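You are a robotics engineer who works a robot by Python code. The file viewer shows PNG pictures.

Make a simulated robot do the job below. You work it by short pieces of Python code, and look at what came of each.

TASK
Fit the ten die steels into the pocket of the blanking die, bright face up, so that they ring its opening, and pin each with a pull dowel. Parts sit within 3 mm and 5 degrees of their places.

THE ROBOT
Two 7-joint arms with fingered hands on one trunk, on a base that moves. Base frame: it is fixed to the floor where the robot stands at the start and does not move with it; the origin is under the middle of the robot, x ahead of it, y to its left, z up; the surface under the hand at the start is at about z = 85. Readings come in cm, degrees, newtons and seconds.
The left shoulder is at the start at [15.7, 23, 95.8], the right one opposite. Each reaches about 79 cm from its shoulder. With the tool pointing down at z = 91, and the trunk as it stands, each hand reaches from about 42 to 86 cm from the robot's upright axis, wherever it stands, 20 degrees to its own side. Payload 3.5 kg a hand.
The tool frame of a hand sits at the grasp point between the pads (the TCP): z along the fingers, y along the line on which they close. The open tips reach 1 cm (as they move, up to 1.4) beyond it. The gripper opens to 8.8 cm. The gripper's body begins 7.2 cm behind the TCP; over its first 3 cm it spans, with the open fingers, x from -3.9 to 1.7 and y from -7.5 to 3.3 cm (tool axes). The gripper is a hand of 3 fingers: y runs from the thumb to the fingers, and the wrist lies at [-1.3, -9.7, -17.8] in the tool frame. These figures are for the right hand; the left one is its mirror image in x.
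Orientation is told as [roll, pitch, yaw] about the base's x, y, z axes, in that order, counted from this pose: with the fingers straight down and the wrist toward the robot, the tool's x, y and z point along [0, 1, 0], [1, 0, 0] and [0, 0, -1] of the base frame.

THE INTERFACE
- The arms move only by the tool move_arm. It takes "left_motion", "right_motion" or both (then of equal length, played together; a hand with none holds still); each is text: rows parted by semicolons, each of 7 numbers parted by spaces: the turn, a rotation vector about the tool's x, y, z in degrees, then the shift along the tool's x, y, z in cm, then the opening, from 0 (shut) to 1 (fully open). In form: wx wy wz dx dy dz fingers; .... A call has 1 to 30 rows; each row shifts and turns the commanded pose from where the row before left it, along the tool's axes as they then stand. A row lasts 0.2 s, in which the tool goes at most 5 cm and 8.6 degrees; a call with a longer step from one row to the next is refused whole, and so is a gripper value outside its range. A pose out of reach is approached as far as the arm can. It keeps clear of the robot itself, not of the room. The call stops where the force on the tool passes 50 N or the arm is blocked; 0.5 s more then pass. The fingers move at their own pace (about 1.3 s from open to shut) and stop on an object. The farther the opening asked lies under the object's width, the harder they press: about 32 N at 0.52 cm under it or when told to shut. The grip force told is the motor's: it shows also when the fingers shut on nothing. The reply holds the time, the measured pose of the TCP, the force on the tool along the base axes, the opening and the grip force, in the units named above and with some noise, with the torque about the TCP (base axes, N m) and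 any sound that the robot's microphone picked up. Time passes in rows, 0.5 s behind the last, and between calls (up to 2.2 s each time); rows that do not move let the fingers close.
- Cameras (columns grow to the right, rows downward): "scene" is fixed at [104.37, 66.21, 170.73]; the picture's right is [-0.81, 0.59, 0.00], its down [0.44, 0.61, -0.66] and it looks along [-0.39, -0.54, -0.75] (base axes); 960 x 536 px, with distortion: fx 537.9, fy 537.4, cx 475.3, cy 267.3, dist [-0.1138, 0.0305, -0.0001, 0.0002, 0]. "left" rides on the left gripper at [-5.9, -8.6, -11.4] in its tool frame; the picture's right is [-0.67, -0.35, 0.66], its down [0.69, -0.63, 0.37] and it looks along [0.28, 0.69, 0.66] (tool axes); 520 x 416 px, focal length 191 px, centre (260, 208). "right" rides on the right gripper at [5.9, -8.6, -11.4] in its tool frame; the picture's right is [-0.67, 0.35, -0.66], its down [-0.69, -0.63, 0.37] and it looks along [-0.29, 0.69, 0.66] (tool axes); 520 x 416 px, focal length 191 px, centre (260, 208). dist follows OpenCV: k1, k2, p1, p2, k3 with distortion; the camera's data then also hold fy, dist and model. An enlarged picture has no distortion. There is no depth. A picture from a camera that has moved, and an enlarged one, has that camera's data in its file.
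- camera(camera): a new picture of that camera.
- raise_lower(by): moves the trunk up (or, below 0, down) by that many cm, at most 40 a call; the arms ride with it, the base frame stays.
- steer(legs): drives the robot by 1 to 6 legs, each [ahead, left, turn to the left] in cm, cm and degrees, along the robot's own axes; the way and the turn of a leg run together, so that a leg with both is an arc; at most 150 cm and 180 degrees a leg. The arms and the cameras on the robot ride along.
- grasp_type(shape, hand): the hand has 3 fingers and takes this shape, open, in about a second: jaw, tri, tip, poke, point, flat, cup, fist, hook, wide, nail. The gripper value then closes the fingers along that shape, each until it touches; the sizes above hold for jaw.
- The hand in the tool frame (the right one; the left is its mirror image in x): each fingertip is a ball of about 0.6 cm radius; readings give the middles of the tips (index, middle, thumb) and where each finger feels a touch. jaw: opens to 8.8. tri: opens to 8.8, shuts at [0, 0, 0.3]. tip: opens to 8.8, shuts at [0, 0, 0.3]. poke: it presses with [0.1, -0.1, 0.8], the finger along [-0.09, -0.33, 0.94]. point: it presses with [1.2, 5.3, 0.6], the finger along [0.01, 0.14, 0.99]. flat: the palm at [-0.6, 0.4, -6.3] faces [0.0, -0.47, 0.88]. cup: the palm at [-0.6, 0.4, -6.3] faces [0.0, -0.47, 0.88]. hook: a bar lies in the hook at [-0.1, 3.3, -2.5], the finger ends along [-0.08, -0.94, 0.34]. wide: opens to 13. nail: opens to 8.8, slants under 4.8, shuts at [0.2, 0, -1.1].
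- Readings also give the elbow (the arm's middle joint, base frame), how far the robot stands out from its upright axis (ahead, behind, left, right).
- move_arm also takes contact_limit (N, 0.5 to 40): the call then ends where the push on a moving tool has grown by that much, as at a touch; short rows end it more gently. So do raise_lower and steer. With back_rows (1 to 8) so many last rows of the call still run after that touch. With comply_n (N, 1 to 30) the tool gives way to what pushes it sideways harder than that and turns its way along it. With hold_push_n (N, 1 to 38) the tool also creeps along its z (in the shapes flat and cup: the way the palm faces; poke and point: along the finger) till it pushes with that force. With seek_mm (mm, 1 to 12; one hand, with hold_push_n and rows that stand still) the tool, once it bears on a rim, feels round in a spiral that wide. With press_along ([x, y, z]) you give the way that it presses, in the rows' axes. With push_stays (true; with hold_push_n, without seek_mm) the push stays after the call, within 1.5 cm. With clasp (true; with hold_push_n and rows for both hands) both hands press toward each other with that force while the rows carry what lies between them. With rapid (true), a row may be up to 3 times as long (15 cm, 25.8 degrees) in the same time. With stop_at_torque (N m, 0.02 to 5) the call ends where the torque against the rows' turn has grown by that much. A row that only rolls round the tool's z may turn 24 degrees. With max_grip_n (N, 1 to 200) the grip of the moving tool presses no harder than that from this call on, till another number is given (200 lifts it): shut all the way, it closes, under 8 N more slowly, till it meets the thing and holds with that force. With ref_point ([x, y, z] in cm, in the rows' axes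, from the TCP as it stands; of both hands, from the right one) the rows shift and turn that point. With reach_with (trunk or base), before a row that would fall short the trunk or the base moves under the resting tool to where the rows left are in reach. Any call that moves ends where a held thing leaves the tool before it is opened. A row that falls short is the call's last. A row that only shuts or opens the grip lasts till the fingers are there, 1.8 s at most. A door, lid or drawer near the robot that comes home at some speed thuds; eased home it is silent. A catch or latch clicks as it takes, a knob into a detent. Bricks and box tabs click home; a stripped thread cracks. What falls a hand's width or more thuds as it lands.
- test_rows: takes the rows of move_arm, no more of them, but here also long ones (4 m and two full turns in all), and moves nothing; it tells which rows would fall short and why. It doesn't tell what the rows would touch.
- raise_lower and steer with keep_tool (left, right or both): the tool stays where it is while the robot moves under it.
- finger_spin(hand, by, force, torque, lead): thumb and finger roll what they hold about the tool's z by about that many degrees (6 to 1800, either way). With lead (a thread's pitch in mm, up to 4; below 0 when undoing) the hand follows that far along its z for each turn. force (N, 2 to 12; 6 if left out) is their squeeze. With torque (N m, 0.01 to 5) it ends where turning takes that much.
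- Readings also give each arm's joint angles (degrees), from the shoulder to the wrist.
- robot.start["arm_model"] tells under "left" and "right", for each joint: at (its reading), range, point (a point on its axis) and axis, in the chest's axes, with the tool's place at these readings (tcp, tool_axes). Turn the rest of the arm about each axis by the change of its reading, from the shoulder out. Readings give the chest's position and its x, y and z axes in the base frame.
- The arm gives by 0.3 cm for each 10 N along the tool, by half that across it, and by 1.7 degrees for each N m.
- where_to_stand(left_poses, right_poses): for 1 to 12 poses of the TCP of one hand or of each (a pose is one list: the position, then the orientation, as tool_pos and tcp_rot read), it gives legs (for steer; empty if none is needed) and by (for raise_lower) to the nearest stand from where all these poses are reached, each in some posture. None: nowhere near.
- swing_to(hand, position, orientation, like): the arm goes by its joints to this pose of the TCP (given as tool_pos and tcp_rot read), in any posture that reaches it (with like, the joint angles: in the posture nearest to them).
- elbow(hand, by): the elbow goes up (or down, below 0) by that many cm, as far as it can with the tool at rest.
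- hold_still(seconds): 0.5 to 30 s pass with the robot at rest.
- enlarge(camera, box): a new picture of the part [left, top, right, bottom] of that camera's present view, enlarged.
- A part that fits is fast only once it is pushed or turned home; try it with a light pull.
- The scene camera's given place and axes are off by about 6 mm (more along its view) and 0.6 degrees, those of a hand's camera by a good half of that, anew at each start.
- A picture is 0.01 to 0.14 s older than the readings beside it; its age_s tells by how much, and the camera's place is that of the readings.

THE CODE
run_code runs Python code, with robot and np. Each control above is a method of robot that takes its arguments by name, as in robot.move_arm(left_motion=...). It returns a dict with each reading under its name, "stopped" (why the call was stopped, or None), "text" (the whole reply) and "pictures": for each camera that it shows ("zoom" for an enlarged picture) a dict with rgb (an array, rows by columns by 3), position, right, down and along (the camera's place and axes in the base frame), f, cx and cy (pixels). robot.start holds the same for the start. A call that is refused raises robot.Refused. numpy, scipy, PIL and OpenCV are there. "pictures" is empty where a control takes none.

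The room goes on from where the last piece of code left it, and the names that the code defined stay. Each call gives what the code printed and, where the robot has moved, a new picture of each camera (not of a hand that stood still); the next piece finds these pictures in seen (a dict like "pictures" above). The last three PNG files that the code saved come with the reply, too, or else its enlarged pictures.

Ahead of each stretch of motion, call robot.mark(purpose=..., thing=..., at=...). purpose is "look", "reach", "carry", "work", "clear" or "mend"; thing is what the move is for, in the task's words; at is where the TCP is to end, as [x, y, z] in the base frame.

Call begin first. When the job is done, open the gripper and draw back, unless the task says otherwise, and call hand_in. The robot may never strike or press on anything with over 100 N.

Request:
begin()

```text
The code runs in /workdir/runs/start0.
time: 0.0
left_tool_pos: [52.15, 21.19, 110.56]
left_tcp_rot: [0.0, 0.1, 0.1]
left_ft_force: [-0.2, -0.6, 0.2]
left_wrist_torque: [0.02, 0.01, 0.03]
left_opening: 8.76
left_grip_force: 0.2
left_shape: jaw
left_fingertips: [[-0.52, 4.92, 0.2], [0.95, 4.98, 0.29], [0.0, -5.02, 0.15]]
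left_joint angles: [143.1, 79.1, -60.9, 100.4, 145.9, -134.7, 104.8]
left_elbow: [32.18, 43.12, 110.92]
right_tool_pos: [54.25, -19.17, 110.78]
right_tcp_rot: [0.0, 0.2, -0.1]
right_ft_force: [-0.9, -0.4, 0.4]
right_wrist_torque: [-0.01, 0.01, 0.01]
right_opening: 8.76
right_grip_force: 0.1
right_shape: jaw
right_fingertips: [[0.52, 4.88, 0.2], [-0.92, 4.94, 0.34], [0.02, -4.96, 0.06]]
right_joint angles: [152.3, 76.3, -75.3, 96.3, -125.0, 123.2, -168.8]
right_elbow: [32.01, -41.51, 113.47]
trunk travel left (down, up): [-5.0, 40.5]
robot x, y, heading: [0.04, 0.08, -0.1]
stands out: [60.6, 24.7, 50.2, 48.1]
chest position: [10.04, 0.0, 94.74]
chest axes: [[0.9079, 0.0, -0.4191], [0.0, 1.0, -0.0001], [0.4191, 0.0001, 0.9079]]
at 0 s; pictures: scene, right, left
```

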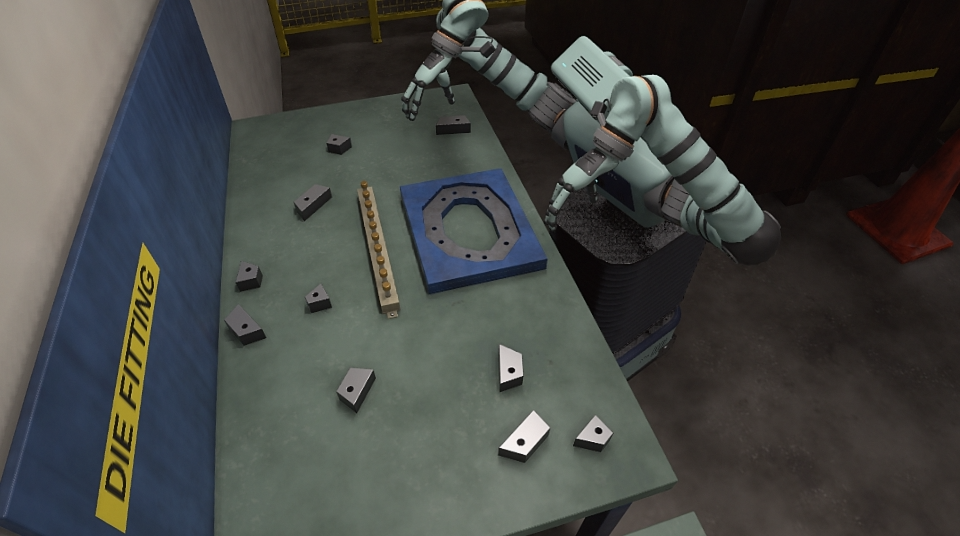

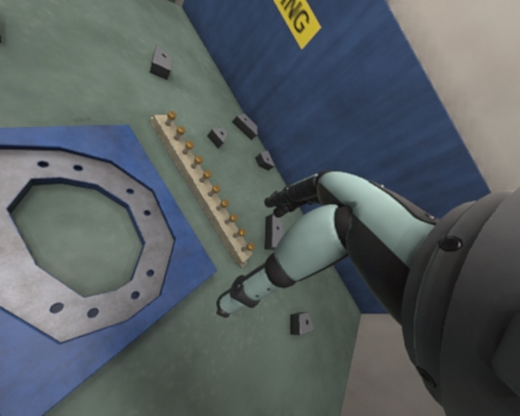

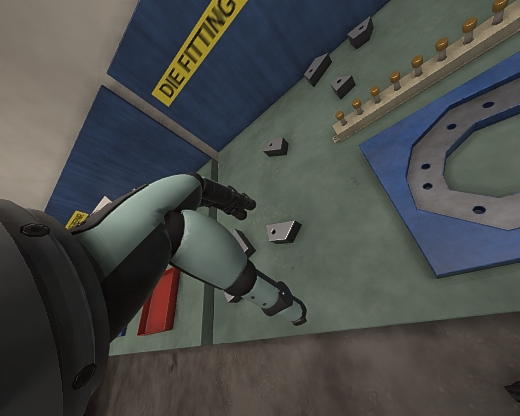

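```python
import numpy as np, cv2, json, os
print(os.getcwd())
s=robot.start
print(s.keys())
for k,v in s['pictures'].items():
    print(k,{a:(b if a!='rgb' else b.shape) for a,b in v.items()})
print(json.dumps(s['arm_model'],default=lambda x: np.array(x).tolist()))
r=robot.enlarge(camera='scene',box=[390,160,560,300])
print(r['text']); print({a:(b if a!='rgb' else b.shape) for a,b in r['pictures']['zoom'].items()})
```

```text
/workdir/runs/start0
dict_keys(['stopped', 'text', 'time', 'left_tool_pos', 'left_tcp_rot', 'left_ft_force', 'left_wrist_torque', 'left_opening', 'left_grip_force', 'left_shape', 'left_fingertips', 'left_joint angles', 'left_elbow', 'right_tool_pos', 'right_tcp_rot', 'right_ft_force', 'right_wrist_torque', 'right_opening', 'right_grip_force', 'right_shape', 'right_fingertips', 'right_joint angles', 'right_elbow', 'trunk travel left (down, up)', 'robot x, y, heading', 'stands out', 'chest position', 'chest axes', 'pictures', 'arm_model'])
scene {'position': array([104.37,  66.21, 170.73]), 'right': array([-0.8097,  0.5868,  0.    ]), 'down': array([ 0.4397,  0.6068, -0.6621]), 'along': array([-0.3885, -0.5361, -0.7494]), 'f': 537.9, 'cx': 475.3, 'cy': 267.3, 'fy': 537.4, 'dist': array([-1.138e-01,  3.050e-02, -1.000e-04,  2.000e-04,  0.000e+00]), 'model': 'radial', 'age_s': 0.04, 'rgb': (536, 960, 3)}
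right {'position': array([ 45.69, -13.14, 122.06]), 'right': array([ 0.349 , -0.6688,  0.6564]), 'down': array([-0.6308, -0.6856, -0.3634]), 'along': array([ 0.693 , -0.2871, -0.6612]), 'f': 191.3, 'cx': 260.0, 'cy': 208.0, 'age_s': 0.028, 'rgb': (416, 520, 3)}
left {'position': array([ 43.54,  15.35, 122.06]), 'right': array([-0.3489, -0.6694, -0.6558]), 'down': array([-0.6305,  0.6855, -0.3643]), 'along': array([ 0.6934,  0.2864, -0.6612]), 'f': 191.3, 'cx': 260.0, 'cy': 208.0, 'age_s': 0.037, 'rgb': (416, 520, 3)}
{"left": {"at": [143.15, 79.08, -60.91, 100.42, 145.91, -134.66, 104.76], "range": [[-66.0, 170.0], [-23.0, 147.0], [-147.0, 147.0], [2.0, 144.0], [-164.0, 164.0], [-164.0, 164.0], [-172.0, 172.0]], "point": [[3.5, 17.29, -0.03], [4.68, 22.97, 3.41], [7.2, 29.58, 9.03], [13.29, 43.08, 24.3], [14.29, 37.65, 32.15], [14.63, 22.42, 44.23], [19.49, 22.43, 41.64]], "axis": [[0.0015, -0.9553, -0.2956], [-0.8031, -0.1773, 0.5689], [-0.2795, -0.7312, -0.6223], [0.9576, -0.1653, -0.2358], [-0.0178, 0.7831, -0.6216], [-0.8352, 0.2193, -0.5044], [-0.8828, -0.0007, 0.4698]], "slides": [false, false, false, false, false, false, false], "tcp": [30.92, 21.17, 32.2], "tool_axes": [[-0.0011, 1.0, -0.0006], [0.9065, 0.0013, 0.4223], [0.4223, 0.0, -0.9065]]}, "right": {"at": [152.27, 76.29, -75.29, 96.33, -124.96, 123.23, -168.82], "range": [[-66.0, 170.0], [-23.0, 147.0], [-147.0, 147.0], [2.0, 144.0], [-164.0, 164.0], [-164.0, 164.0], [-172.0, 172.0]], "point": [[3.5, -17.31, -0.03], [4.41, -22.94, 3.56], [6.54, -29.13, 9.79], [11.96, -41.48, 26.24], [13.89, -35.92, 33.82], [16.44, -20.41, 45.26], [21.29, -20.41, 42.67]], "axis": [[-0.0014, -0.9554, 0.2955], [0.8873, -0.1375, -0.4402], [0.2356, -0.6854, 0.689], [-0.9589, -0.0486, 0.2795], [0.1312, 0.7977, 0.5887], [0.3628, 0.8497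, -0.3826], [0.8827, 0.0001, -0.47]], "slides": [false, false, false, false, false, false, false], "tcp": [32.73, -19.14, 33.23], "tool_axes": [[0.0002, 1.0, 0.0007], [0.9066, -0.0005, 0.4221], [0.4221, 0.0006, -0.9066]]}}
3.81 times; it has an f, cx and cy of its own
{'position': array([104.37,  66.21, 170.73]), 'right': array([-0.8097,  0.5868,  0.    ]), 'down': array([ 0.4397,  0.6068, -0.6621]), 'along': array([-0.3885, -0.5361, -0.7494]), 'f': 2050.6, 'cx': 481.1, 'cy': 412.2, 'age_s': 0.04, 'rgb': (538, 960, 3)}
at 0 s; pictures: 002_zoom.png
```

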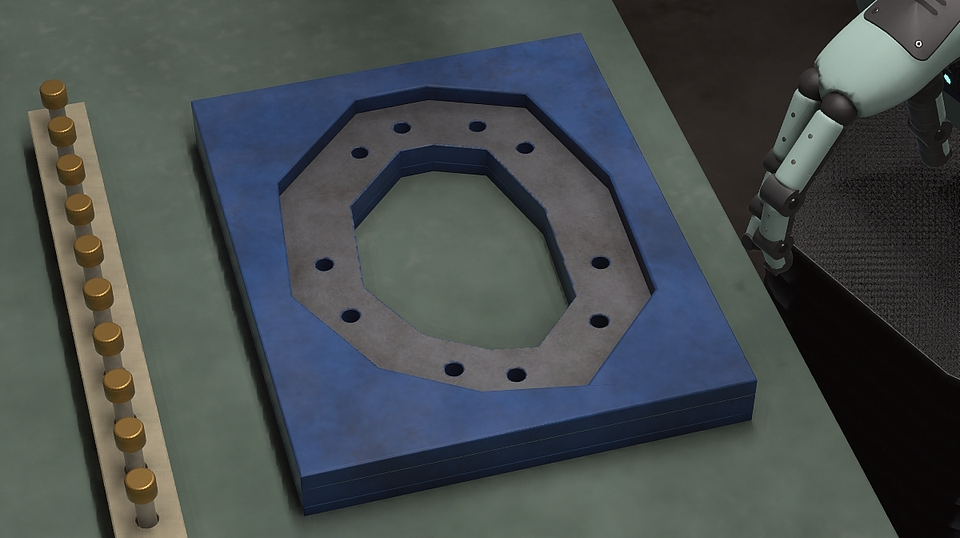

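```python
from PIL import Image
def save(name,img):
    Image.fromarray(np.ascontiguousarray(img)).save(name)
def zoom(cam,cx,cy,w=160,h=None):
    if h is None: h=w*536/960 if cam=='scene' else w*416/520
    r=robot.enlarge(camera=cam,box=[cx-w/2,cy-h/2,cx+w/2,cy+h/2])
    return r['pictures']['zoom']
cent={'A':(453,126),'B':(339,144),'C':(312,201),'D':(249,276),'E':(245,325),'F':(318,298),'G':(356,388),'H':(511,367),'I':(524,436),'J':(593,433)}
Z={}
for k,c in cent.items():
    Z[k]=zoom('scene',c[0],c[1],120)
    print(k,Z[k]['f'],Z[k]['cx'],Z[k]['cy'],Z[k]['rgb'].shape)
ks=list(cent)
def crop(k):
    im=Z[k]['rgb']; h,w=im.shape[:2]
    return im[:,w//2-270:w//2+270][:530]
save('m1.png',np.vstack([np.hstack([crop(k) for k in 'ABC']),np.hstack([crop(k) for k in 'DEF'])]))
save('m2.png',np.vstack([np.hstack([crop(k) for k in 'GH']),np.hstack([crop(k) for k in 'IJ'])]))
```

```text
A 4181.4 656.1 1380.4 (538, 960, 3)
B 4101.0 1539.6 1226.5 (538, 960, 3)
C 4135.6 1758.1 788.6 (538, 960, 3)
D 4042.1 2223.8 200.9 (538, 960, 3)
E 4010.9 2245.1 -175.9 (538, 960, 3)
F 4159.7 1715.3 26.1 (538, 960, 3)
G 4122.2 1410.9 -671.9 (538, 960, 3)
H 4225.5 196.2 -521.4 (538, 960, 3)
I 4111.6 99.7 -1042.2 (538, 960, 3)
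J 4039.0 -424.5 -1002.1 (538, 960, 3)
at 0 s; pictures: m1.png, m2.png
```

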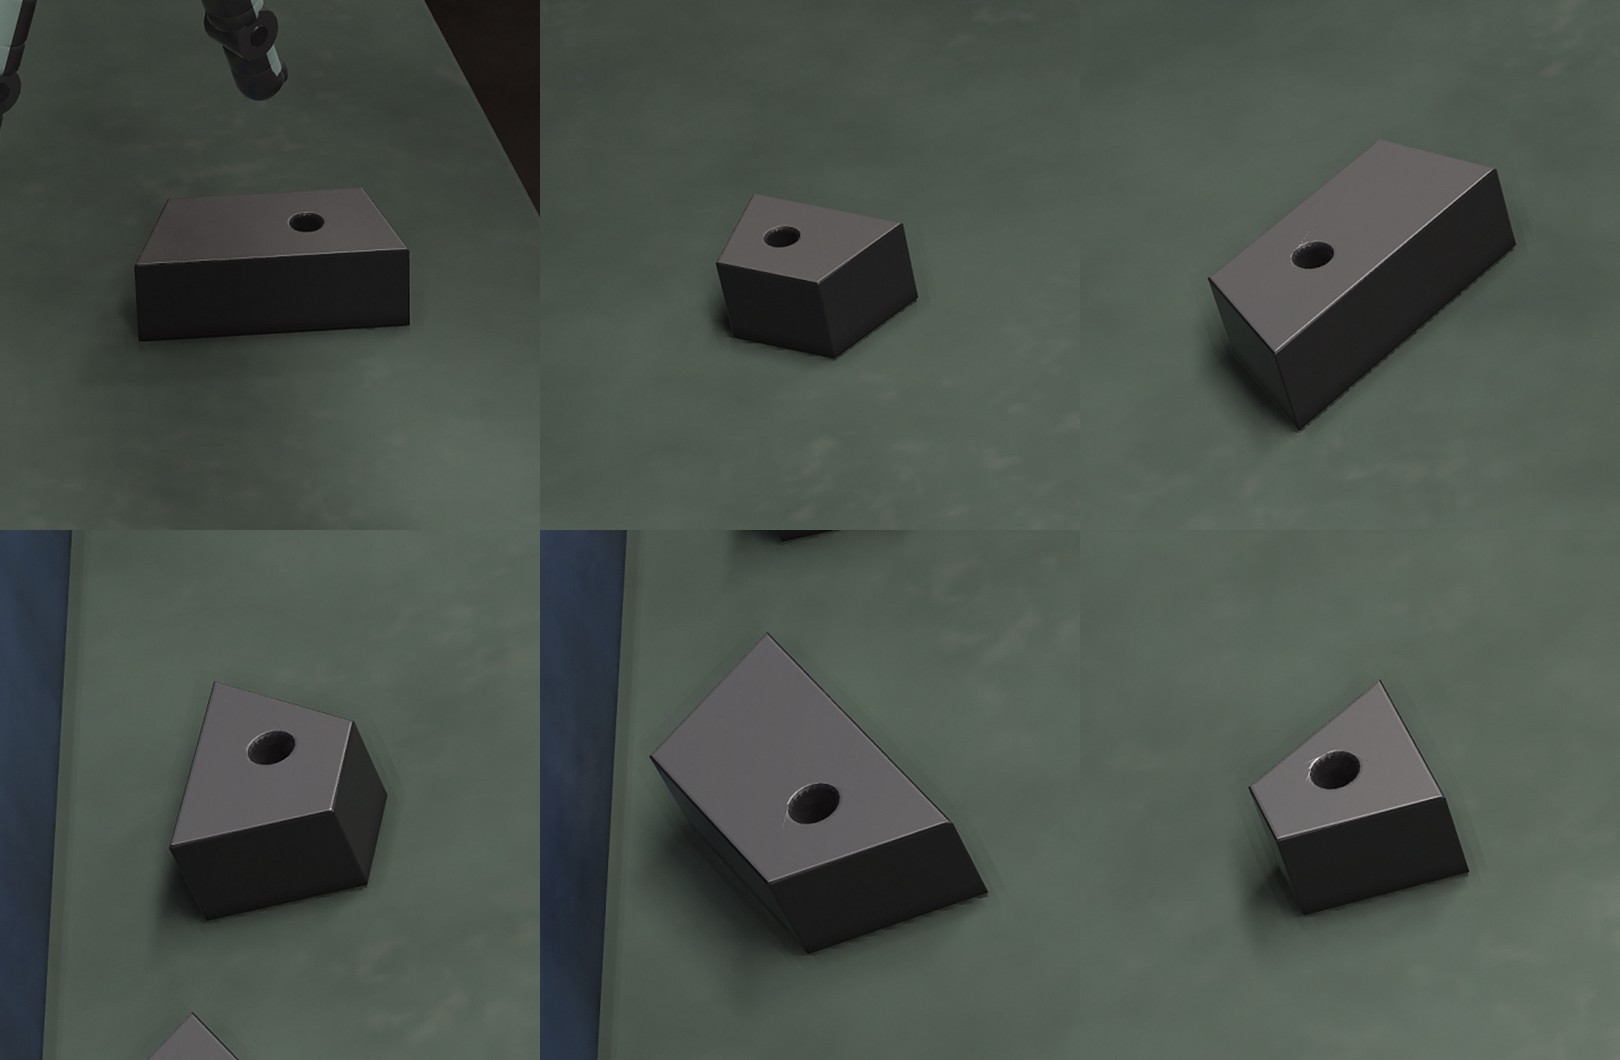

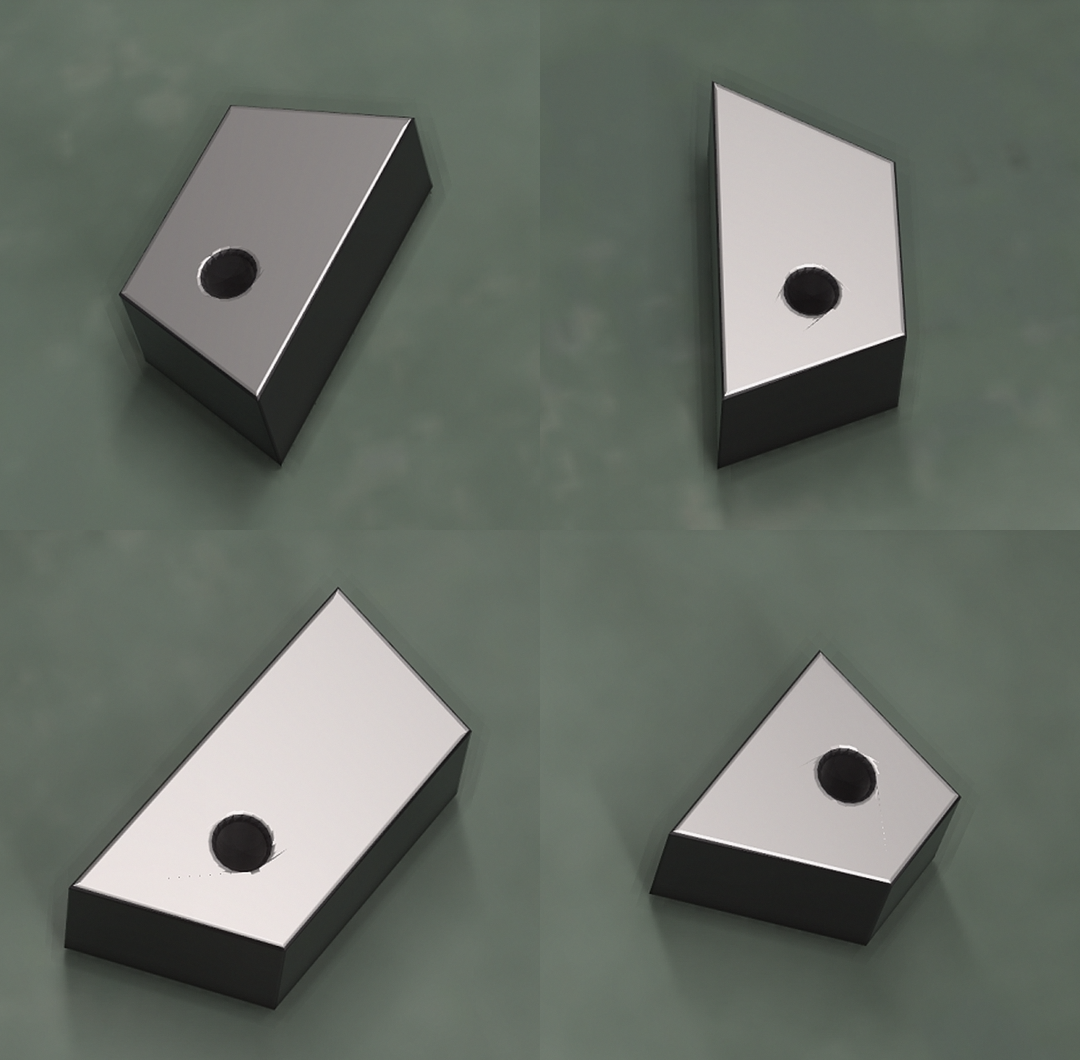

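```python
from scipy.optimize import least_squares
from scipy.spatial.transform import Rotation as Rot
np.set_printoptions(precision=2,suppress=True,linewidth=160)
def ray(p,uv):
    uv=np.atleast_2d(np.array(uv,float))
    x=(uv[:,0]-p['cx'])/p['f']; y=(uv[:,1]-p['cy'])/p.get('fy',p['f'])
    if 'dist' in p:
        K=np.array([[p['f'],0,p['cx']],[0,p['fy'],p['cy']],[0,0,1]])
        n=cv2.undistortPoints(uv.reshape(-1,1,2),K,np.array(p['dist'])).reshape(-1,2); x,y=n[:,0],n[:,1]
    return x[:,None]*p['right']+y[:,None]*p['down']+p['along']
def onz(p,uv,z):
    d=ray(p,uv); t=(z-p['position'][2])/d[:,2]
    return p['position']+t[:,None]*d
def proj(p,X):
    X=np.atleast_2d(np.array(X,float))-p['position']
    z=X@p['along']; x=X@p['right']/z; y=X@p['down']/z
    if 'dist' in p:
        k1,k2,p1,p2,k3=p['dist']; r2=x*x+y*y; g=1+k1*r2+k2*r2**2+k3*r2**3
        x,y=x*g+2*p1*x*y+p2*(r2+2*x*x), y*g+p1*(r2+2*y*y)+2*p2*x*y
    return np.c_[x*p['f']+p['cx'],y*p.get('fy',p['f'])+p['cy']]
raw={'A':((0,0),[(169,199),(363,188),(409,249),(135,265)],(306,222),{3:(139,341),2:(409,324)}),
'B':((540,0),[(754,194),(903,223),(820,283),(716,263)],(782,236),{2:(834,358),1:(917,298),3:(733,336)}),
'C':((1080,0),[(1382,140),(1497,169),(1277,352),(1208,279)],(1312,254),{2:(1298,430),1:(1515,244)}),
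'D':((0,530),[(215,681),(353,721),(333,810),(170,847)],(271,747),{3:(207,919),2:(367,885),1:(387,795)}),
'E':((540,530),[(768,632),(950,822),(771,882),(650,757)],(813,803),{2:(807,953),1:(987,892)}),
'F':((1080,530),[(1381,680),(1445,797),(1278,840),(1249,788)],(1335,769),{2:(1304,914),1:(1469,872)}),
'G':((0,0),[(231,105),(414,118),(258,398),(120,293)],(228,273),{2:(280,465),1:(432,188),3:(146,361)}),
'H':((540,0),[(713,81),(895,161),(906,335),(724,398)],(812,291),{3:(718,468),2:(897,406)}),
'I':((0,530),[(338,587),(471,731),(285,949),(71,887)],(241,843),{3:(65,947),2:(276,1009),1:(457,795)}),
'J':((540,530),[(820,650),(961,797),(891,884),(670,833)],(846,775),{3:(650,893),2:(867,945)})}
SP={}
for k,(o,t,h,b) in raw.items():
    o=np.array(o)-[210,0]
    SP[k]=dict(top=np.array(t,float)-o,hole=np.array(h,float)-o,bot={i:np.array(v,float)-o for i,v in b.items()})
    hs=[]
    for i,v in SP[k]['bot'].items():
        B=onz(Z[k],v,85)[0]
        f=lambda h:(proj(Z[k],B+[0,0,h[0]])[0]-SP[k]['top'][i])
        q=least_squares(f,[2]); hs.append((round(q.x[0],2),q.fun.round(1)))
    print(k,hs)
for k in SP:
    T=onz(Z[k],SP[k]['top'],87.4)[:,:2]; H=onz(Z[k],SP[k]['hole'],87.4)[0,:2]
    e=np.roll(T,-1,0)-T
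    print(k,T.mean(0),'len',np.linalg.norm(e,axis=1),'ang',np.degrees(np.arctan2(e[:,1],e[:,0])),'hole',H)
ZD=zoom('scene',472,222,125*1.0*960/536*0.72)
ZD1=zoom('scene',472,205,130); ZD2=zoom('scene',472,240,130)
save('d1.png',ZD1['rgb']);save('d2.png',ZD2['rgb'])
ZR1=zoom('scene',372,215,130);ZR2=zoom('scene',385,285,130)
save('r.png',np.vstack([ZR1['rgb'],ZR2['rgb']]))
```

```text
A [(np.float64(3.1), array([-1.1,  0.1])), (np.float64(3.06), array([-0.7,  0. ]))]
B [(np.float64(3.06), array([-3.3,  0.8])), (np.float64(3.08), array([-1.8,  0.4])), (np.float64(3.0), array([-1.5,  0.4]))]
C [(np.float64(3.1), array([-4.5,  1.5])), (np.float64(3.02), array([-1.9,  0.5]))]
D [(np.float64(3.03), array([-1.2,  0.7])), (np.float64(3.14), array([-1.8,  0.9])), (np.float64(3.11), array([-0.4,  0.2]))]
E [(np.float64(3.05), array([-4.9,  3. ])), (np.float64(3.11), array([-0.1,  0. ]))]
F [(np.float64(3.06), array([-2.3,  0.9])), (np.float64(3.12), array([-0.9,  0.3]))]
G [(np.float64(3.16), array([-2.4,  0.9])), (np.float64(3.15), array([-1.3,  0.4])), (np.float64(3.16), array([-1.3,  0.5]))]
H [(np.float64(3.16), array([-1.1, -0.1])), (np.float64(3.16), array([0.4, 0.1]))]
I [(np.float64(3.13), array([-1.1, -0.1])), (np.float64(3.17), array([1.9, 0.4])), (np.float64(3.18), array([1.6, 0.4]))]
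J [(np.float64(3.12), array([0.3, 0.1])), (np.float64(3.16), array([2.8, 1.2]))]
A [ 34.38 -40.98] len [6.9  4.15 9.58 4.2 ] ang [ 149.85   77.62  -30.08 -139.74] hole [ 33.23 -40.37]
B [ 64.45 -51.72] len [5.73 4.16 3.92 4.09] ang [ 126.58   20.78  -52.91 -133.94] hole [ 64.79 -52.29]
C [ 79.66 -34.72] len [4.09 9.73 4.27 7.6 ] ang [ 124.15   23.08  -85.28 -157.26] hole [ 80.81 -34.38]
D [100.48 -20.41] len [4.5  3.24 4.22 6.03] ang [ 124.75   60.01  -17.96 -120.58] hole [100.2  -20.96]
E [106.28  -8.63] len [8.75 4.35 5.68 4.39] ang [ 100.74  -11.47  -78.01 -150.27] hole [106.03  -7.25]
F [91.34 -6.03] len [4.54 4.19 1.99 4.47] ang [  85.56  -16.77  -92.86 -162.74] hole [91.33 -6.28]
G [94.36 16.01] len [4.29 7.46 4.31 5.11] ang [ 139.48   34.18  -72.21 -145.75] hole [95.44 16.69]
H [69.51 29.06] len [4.67 4.53 4.4  8.29] ang [ 116.19   53.86  -14.98 -125.93] hole [70.27 30.12]
I [75.75 41.25] len [4.21 6.37 4.56 9.04] ang [  92.15   11.96  -52.62 -167.81] hole [77.44 41.58]
J [66.24 47.79] len [4.23 2.65 4.69 5.69] ang [  90.77   10.74  -49.8  -168.39] hole [65.82 47.68]
at 0 s; pictures: d1.png, d2.png, r.png
```

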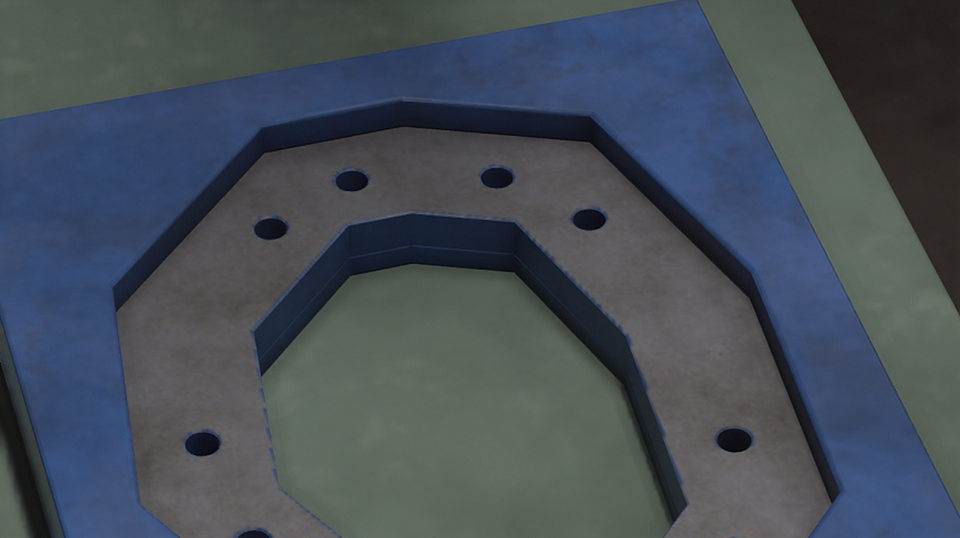

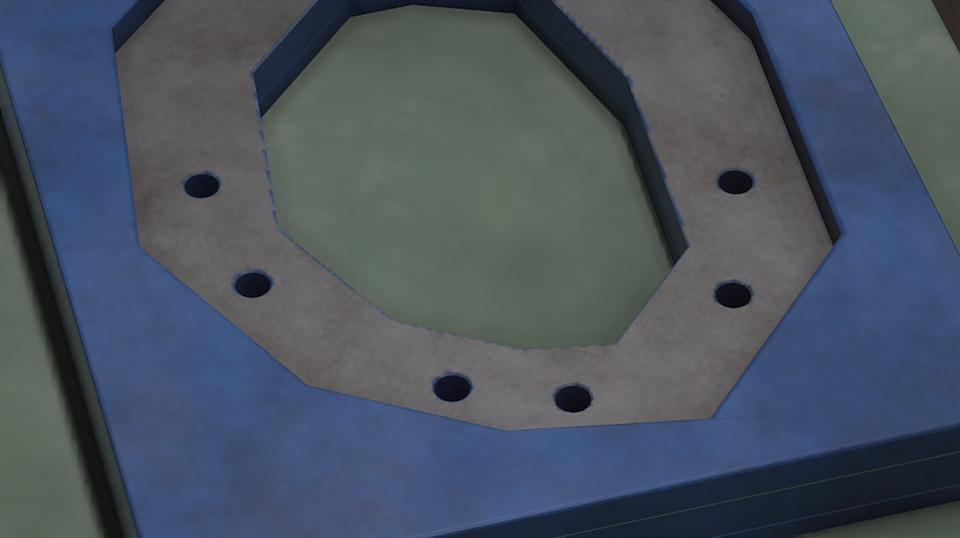

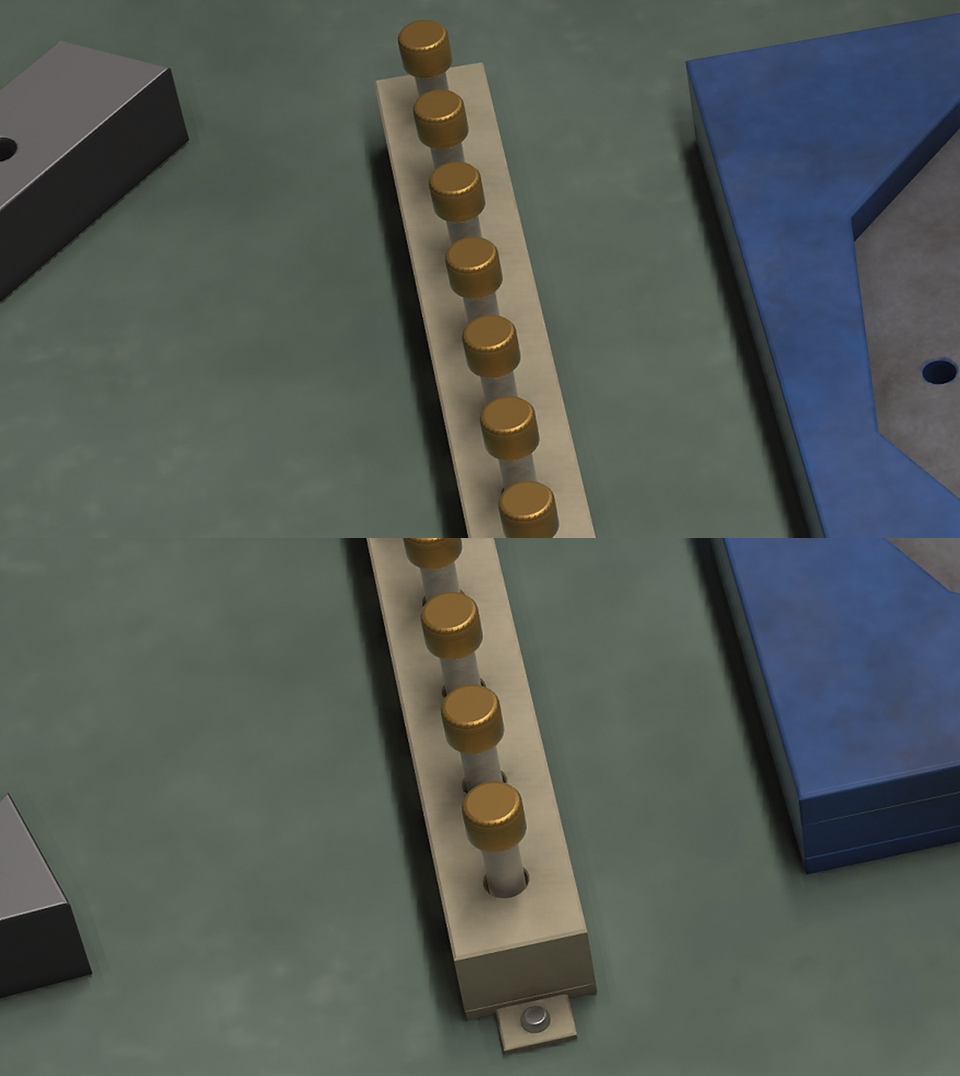

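```python
S0=s['pictures']['scene']
print('table',onz(S0,[(468,85),(570,280),(677,482),(231,121),(214,530),(500,535)],85))
print('die bottom corners',onz(ZD['rgb'] is None or S0,[(429,294),(546,269)],85))
print('die top',onz(S0,[(400,186),(501,169),(547,259),(428,285)],88.7))
ZR=[zoom('right',85,245,200), zoom('right',205,185,200), zoom('right',260,270,200)]
ZL=[zoom('left',440,150,160), zoom('left',380,80,200), zoom('left',280,200,200)]
save('zr.png',np.hstack([z['rgb'] for z in ZR]))
save('zl.png',np.hstack([z['rgb'] for z in ZL]))
for z in ZR+ZL: print(z['f'],z['cx'],z['cy'],z['rgb'].shape,z['position'],z['along'])
```

```text
table [[ 17.55 -57.45  85.  ]
 [ 45.98  19.37  85.  ]
 [ 60.73  61.37  85.  ]
 [ 84.23 -83.21  85.  ]
 [124.27  25.03  85.  ]
 [ 88.52  50.67  85.  ]]
die bottom corners [[71.84  5.23 85.  ]
 [48.05 14.09 85.  ]]
die top [[ 61.2  -23.68  88.7 ]
 [ 37.98 -14.72  88.7 ]
 [ 48.5   14.37  88.7 ]
 [ 72.17   5.82  88.7 ]]
Traceback (most recent call last):
  File "code4", line 5, in <module>
    ZR=[zoom('right',85,245,200), zoom('right',205,185,200), zoom('right',260,270,200)]
        ~~~~^^^^^^^^^^^^^^^^^^^^
  File "code2", line 6, in zoom
    r=robot.enlarge(camera=cam,box=[cx-w/2,cy-h/2,cx+w/2,cy+h/2])
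Refused: -15.0 is not a number from 0 to 520
at 0 s; pictures: none, as the robot has not moved
```

```python
ZR=[zoom('right',100,245,200), zoom('right',205,185,200), zoom('right',260,270,200)]
ZL=[zoom('left',430,150,180), zoom('left',380,80,200), zoom('left',280,200,200)]
save('zr.png',np.hstack([z['rgb'] for z in ZR]))
save('zl.png',np.hstack([z['rgb'] for z in ZL]))
for z in ZR+ZL: print(z['f'],z['cx'],z['cy'],z['rgb'].shape,z['position'],z['along'])
for yaw in (-60,-20,20,60):
  for nm,p in (('E',[105.8,-8,88]),('D',[100,-20,88])):
    for h in ('left','right'):
        r=robot.where_to_stand(**{h+'_poses':[p+[0,0,yaw]]})
        print(nm,yaw,h,r['text'][:200].replace('\n',' | '))
```

```text
497.4 676.0 111.8 (416, 520, 3) [ 45.69 -13.14 122.06] [ 0.69 -0.29 -0.66]
497.4 403.0 267.8 (416, 520, 3) [ 45.69 -13.14 122.06] [ 0.69 -0.29 -0.66]
497.4 260.0 46.8 (416, 520, 3) [ 45.69 -13.14 122.06] [ 0.69 -0.29 -0.66]
552.7 -231.1 375.6 (416, 520, 3) [ 43.54  15.35 122.06] [ 0.69  0.29 -0.66]
497.4 -52.0 540.8 (416, 520, 3) [ 43.54  15.35 122.06] [ 0.69  0.29 -0.66]
497.4 208.0 228.8 (416, 520, 3) [ 43.54  15.35 122.06] [ 0.69  0.29 -0.66]
E -60 left legs: [[37.5, 30.0, 0.0], [0.0, 0.0, -60.0]] | by: 10.0
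E -60 right legs: [[37.5, 30.0, 0.0], [0.0, 0.0, 15.0]] | by: 10.0
D -60 left legs: [[22.5, 7.5, 0.0], [0.0, 0.0, -60.0]] | by: 10.0
D -60 right legs: [[37.5, 30.0, 0.0], [0.0, 0.0, 15.0]] | by: 10.0
E -20 left legs: [[22.5, 7.5, 0.0], [0.0, 0.0, -60.0]] | by: 10.0
E -20 right legs: [[37.5, 30.0, 0.0], [0.0, 0.0, 15.0]] | by: 10.0
D -20 left legs: [[22.5, 7.5, 0.0], [0.0, 0.0, -90.0]] | by: 10.0
D -20 right legs: [[37.5, 30.0, 0.0], [0.0, 0.0, 15.0]] | by: 10.0
E 20 left legs: [[22.5, 7.5, 0.0], [0.0, 0.0, -60.0]] | by: 10.0
E 20 right legs: [[37.5, 30.0, 0.0], [0.0, 0.0, 15.0]] | by: 10.0
D 20 left legs: [[15.0, -22.5, 0.0], [0.0, 0.0, -60.0]] | by: 10.0
D 20 right legs: [[22.5, 7.5, 0.0], [0.0, 0.0, 30.0]] | by: 10.0
E 60 left legs: [[22.5, 7.5, 0.0], [0.0, 0.0, -90.0]] | by: 10.0
E 60 right legs: None | by: None
D 60 left legs: [[15.0, -22.5, 0.0], [0.0, 0.0, -60.0]] | by: 10.0
D 60 right legs: None | by: None
at 0 s; pictures: scene, zr.png, zl.png
```

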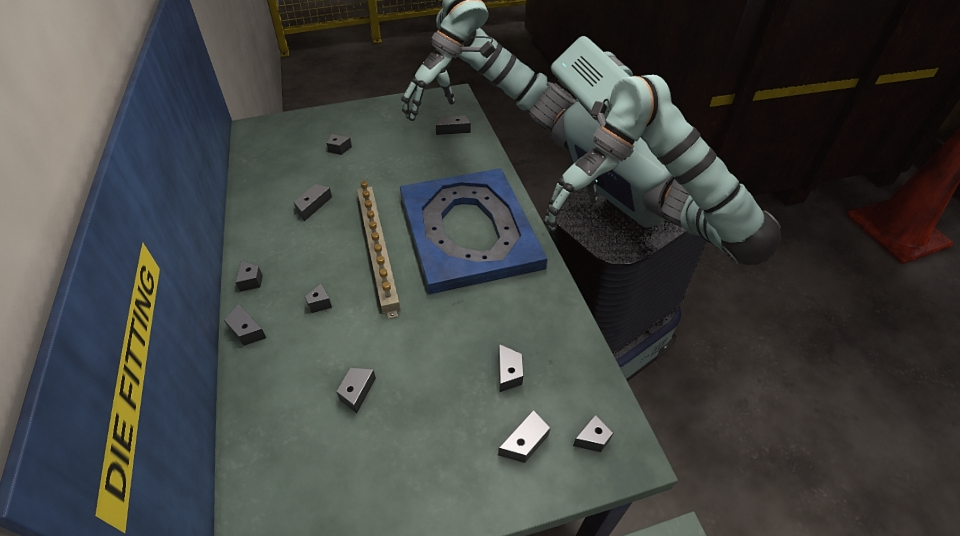

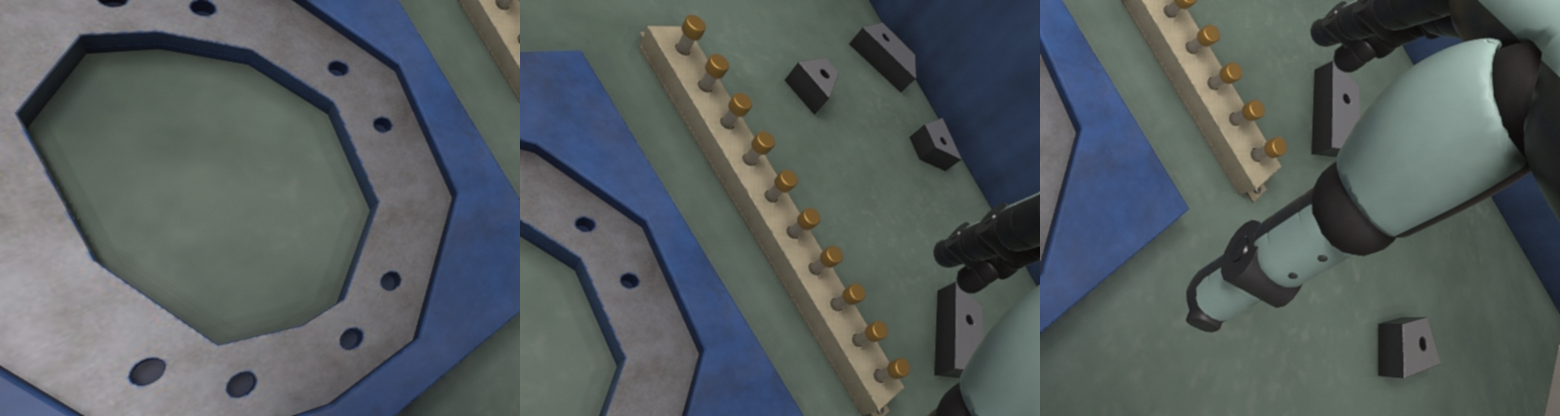

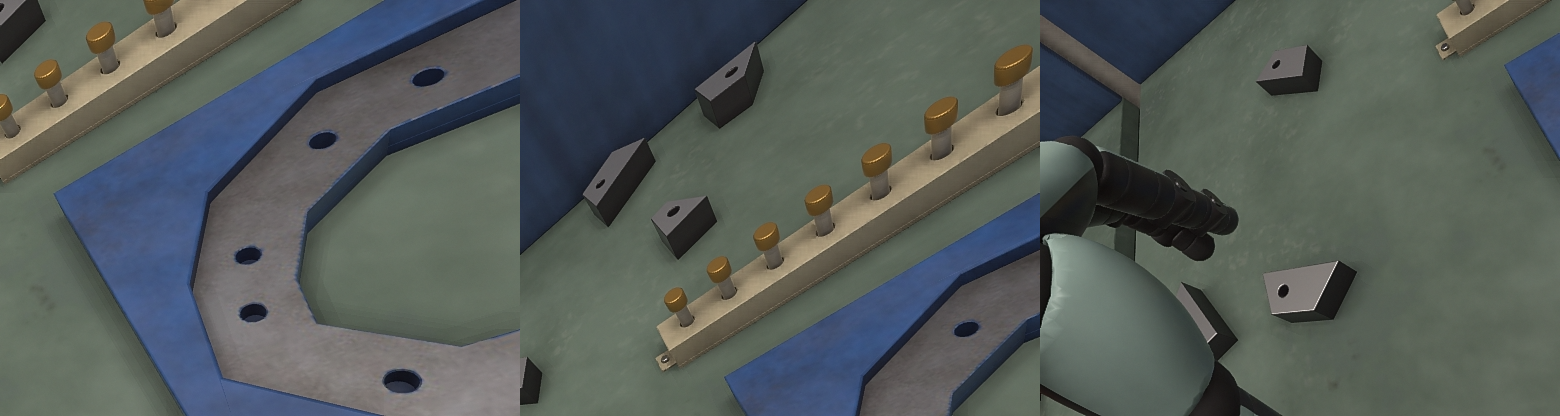

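```python
z1=zoom('scene',620,250,480); z2=zoom('scene',620,455,280); z3=zoom('scene',230,300,240)
save('a.png',(255*(z1['rgb']/255.)**0.6).astype(np.uint8)); save('b.png',(255*(z2['rgb']/255.)**0.6).astype(np.uint8)); save('c.png',z3['rgb'])
r=robot.test_rows(left_motion='0 0 0 -20 55 22 1'); print(r['text']); print({k:v for k,v in r.items() if k!='text'})
r=robot.test_rows(left_motion='0 0 0 0 35 22 1'); print(r['text'])
r=robot.test_rows(left_motion='0 0 0 0 40 22 1'); print(r['text'])
r=robot.test_rows(left_motion='0 0 0 0 45 22 1'); print(r['text'])
```

```text
left hand would fall short: row 1 (row 1: the arm is stretched; short by 31.7 cm and 0.0 degrees; no clear posture reaches the last pose from here; it does with the base 45.0 cm ahead and 0.0 to the left; with reach_with the robot looks for a place from which the rows are in reach)
left fingertips at the last pose, as now bent (base frame): [[111.9, 0.7, 88.5], [112.0, 2.1, 88.4], [102.0, 1.2, 88.7]]
{'stopped': None, 'left hand would fall short': 'row 1 (row 1: the arm is stretched; short by 31.7 cm and 0.0 degrees; no clear posture reaches the last pose from here; it does with the base 45.0 cm ahead and 0.0 to the left; with reach_with the robot looks for a place from which the rows are in reach)', 'left fingertips at the last pose, as now bent (base frame)': [[111.9, 0.7, 88.5], [112.0, 2.1, 88.4], [102.0, 1.2, 88.7]], 'pictures': {}}
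left hand would fall short: row 1 (row 1: the arm is stretched; short by 4.6 cm and 0.0 degrees; no clear posture reaches the last pose from here; it does with the base 10.0 cm ahead and 0.0 to the left; it does with the tool turned by [0.0, -30.0, 0.0] degrees about the base axes; with reach_with the robot looks for a place from which the rows are in reach)
left fingertips at the last pose, as now bent (base frame): [[91.9, 20.7, 88.6], [92.0, 22.1, 88.5], [82.0, 21.2, 88.7]]
left hand would fall short: row 1 (row 1: the arm is stretched; short by 11.1 cm and 0.0 degrees; no clear posture reaches the last pose from here; it does with the base 20.0 cm ahead and 0.0 to the left; with reach_with the robot looks for a place from which the rows are in reach)
left fingertips at the last pose, as now bent (base frame): [[96.9, 20.7, 88.6], [97.0, 22.1, 88.5], [87.0, 21.2, 88.7]]
left hand would fall short: row 1 (row 1: the arm is stretched; short by 17.1 cm and 0.0 degrees; no clear posture reaches the last pose from here; it does with the base 20.0 cm ahead and 0.0 to the left; with reach_with the robot looks for a place from which the rows are in reach)
left fingertips at the last pose, as now bent (base frame): [[101.9, 20.7, 88.6], [102.0, 22.1, 88.5], [92.0, 21.2, 88.7]]
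at 0 s; pictures: scene, a.png, b.png, c.png
```

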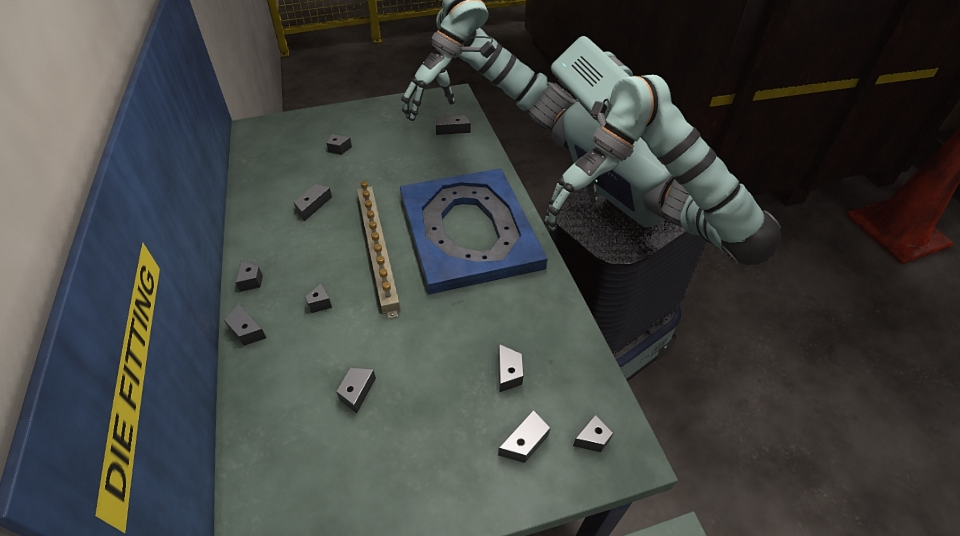

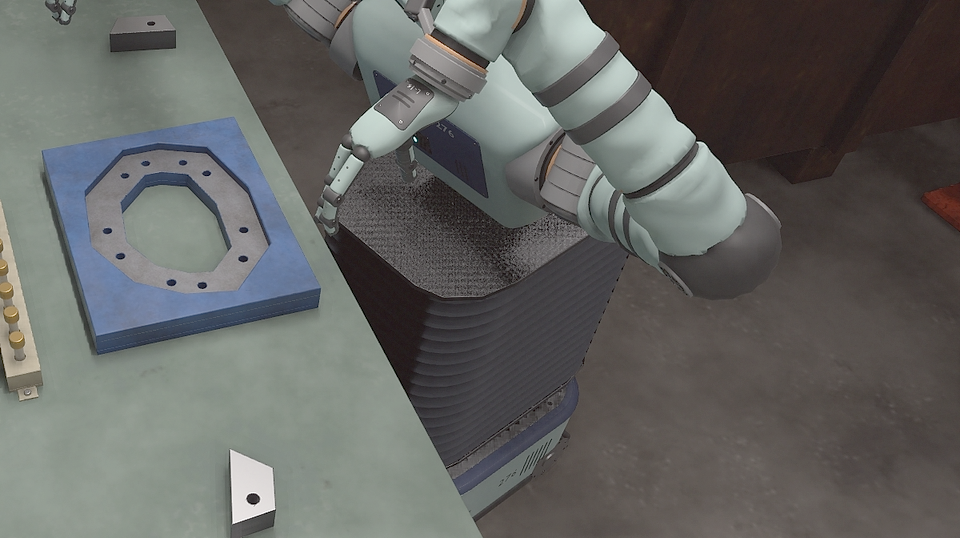

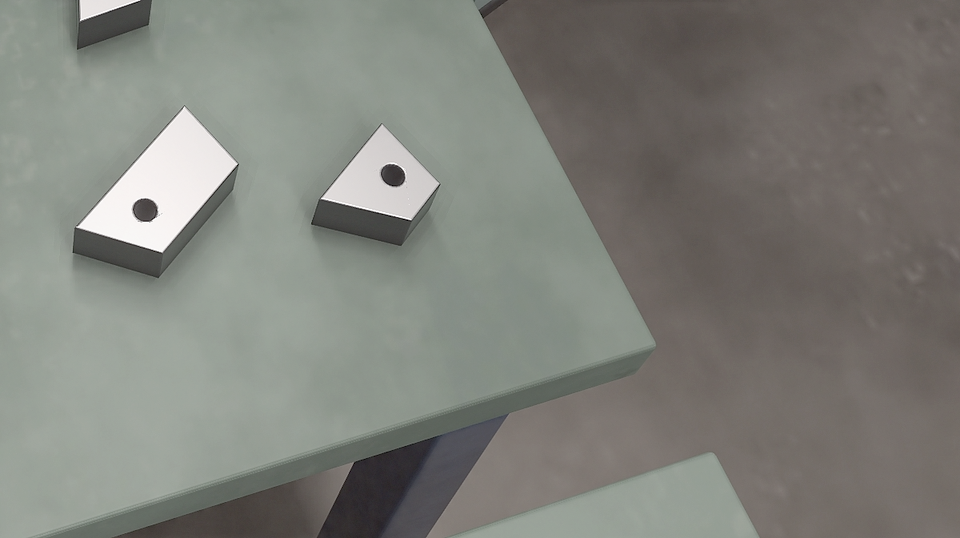

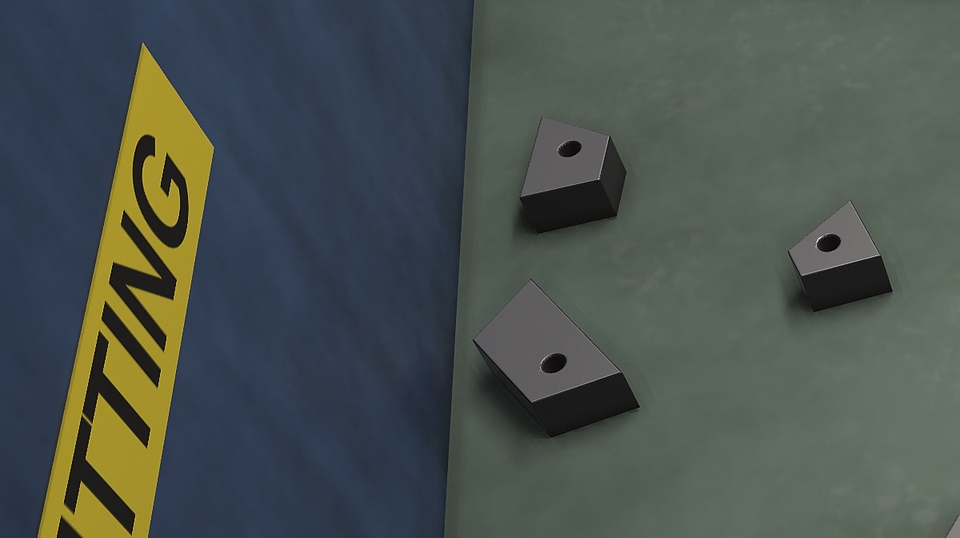

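```python
z4=zoom('scene',620,230,200)
save('a.png',(255*(z4['rgb']/255.)**0.5).astype(np.uint8))
for z in (70,74,78,82,86):
    print(z,onz(z1,[(345,228),(430,293),(475,298),(590,238),(338,190),(375,155)],z)[:,:2].round(1).tolist())
for z in (15,20,25,30):
    print(z,onz(z1,[(450,470),(575,385),(460,492),(578,400)],z)[:,:2].round(1).tolist())
AM=s['arm_model']
def fk(h,q,full=False):
    m=AM[h]; R=np.eye(3); t=np.zeros(3); pts=[]; axs=[]
    for i in range(7):
        a=np.array(m['axis'][i]); a=a/np.linalg.norm(a); p=np.array(m['point'][i])
        pts.append(R@p+t); axs.append(R@a)
        th=np.radians(q[i]-m['at'][i]); K=np.array([[0,-a[2],a[1]],[a[2],0,-a[0]],[-a[1],a[0],0]])
        Ri=np.eye(3)+np.sin(th)*K+(1-np.cos(th))*K@K
        t=R@(p-Ri@p)+t; R=R@Ri
    P=R@np.array(m['tcp'])+t; Rt=R@np.array(m['tool_axes']).T
    return (P,Rt,np.array(pts),np.array(axs)) if full else (P,Rt)
CP=np.array(s['chest position']); CA=np.array(s['chest axes']).T
for h in ('left','right'):
    P,Rt,pts,axs=fk(h,s[h+'_joint angles'],True)
    print(CA@P+CP,'\n',CA@Rt,'\n',pts@CA.T+CP,'\n',axs@CA.T)
    print('wrist in tool',(pts[4:]-P)@Rt, axs[4:]@Rt)
```

```text
70 [[25.3, -4.1], [24.4, 11.9], [20.2, 16.1], [-1.3, 17.6], [20.7, -10.7], [10.9, -13.3]]
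74 [[28.4, -1.3], [27.6, 14.0], [23.5, 18.0], [2.9, 19.6], [24.1, -7.7], [14.6, -10.2]]
78 [[31.6, 1.5], [30.8, 16.2], [26.9, 20.0], [7.1, 21.5], [27.4, -4.6], [18.3, -7.0]]
82 [[34.7, 4.3], [33.9, 18.4], [30.2, 22.0], [11.3, 23.4], [30.7, -1.5], [22.0, -3.9]]
86 [[37.8, 7.1], [37.1, 20.5], [33.6, 24.0], [15.5, 25.4], [34.0, 1.5], [25.7, -0.7]]
15 [[8.5, 14.9], [-24.7, 15.5], [10.3, 19.1], [-22.4, 18.2]]
20 [[11.6, 16.6], [-20.6, 17.2], [13.4, 20.7], [-18.3, 19.7]]
25 [[14.6, 18.2], [-16.4, 18.8], [16.4, 22.2], [-14.2, 21.3]]
30 [[17.7, 19.9], [-12.3, 20.4], [19.4, 23.7], [-10.2, 22.8]]
[ 51.63  21.21 111.  ] 
 [[-0.  1.  0.]
 [ 1.  0. -0.]
 [-0.  0. -1.]] 
 [[ 13.21  17.29  93.24]
 [ 15.72  22.97  95.87]
 [ 20.36  29.58  99.91]
 [ 32.29  43.09 111.21]
 [ 36.5   37.67 117.92]
 [ 41.89  22.45 128.75]
 [ 45.21  22.46 124.36]] 
 [[-0.12 -0.96 -0.27]
 [-0.49 -0.18  0.85]
 [-0.51 -0.73 -0.45]
 [ 0.77 -0.17 -0.62]
 [-0.28  0.78 -0.56]
 [-0.97  0.22 -0.11]
 [-0.6  -0.    0.8 ]]
wrist in tool [[ 16.5  -15.07  -6.97]
 [  1.26  -9.68 -17.78]
 [  1.27  -6.37 -13.38]] [[ 0.78 -0.28  0.56]
 [ 0.22 -0.97  0.1 ]
 [-0.   -0.6  -0.8 ]]
[ 53.7  -19.15 111.23] 
 [[ 0.  1.  0.]
 [ 1. -0.  0.]
 [ 0.  0. -1.]] 
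 [[ 13.21 -17.31  93.25]
 [ 15.54 -22.94  96.13]
 [ 20.08 -29.13 100.89]
 [ 31.89 -41.48 113.56]
 [ 36.82 -35.92 119.64]
 [ 43.93 -20.42 128.96]
 [ 47.25 -20.42 124.58]] 
 [[ 0.12 -0.96  0.27]
 [ 0.62 -0.14 -0.77]
 [ 0.5  -0.69  0.53]
 [-0.75 -0.05  0.66]
 [ 0.37  0.8   0.48]
 [ 0.17  0.85 -0.5 ]
 [ 0.61 -0.   -0.8 ]]
wrist in tool [[-16.78 -16.83  -8.5 ]
 [ -1.26  -9.69 -17.78]
 [ -1.27  -6.39 -13.39]] [[ 0.8   0.37 -0.48]
 [ 0.85  0.17  0.5 ]
 [-0.    0.6   0.8 ]]
at 0 s; pictures: a.png
```

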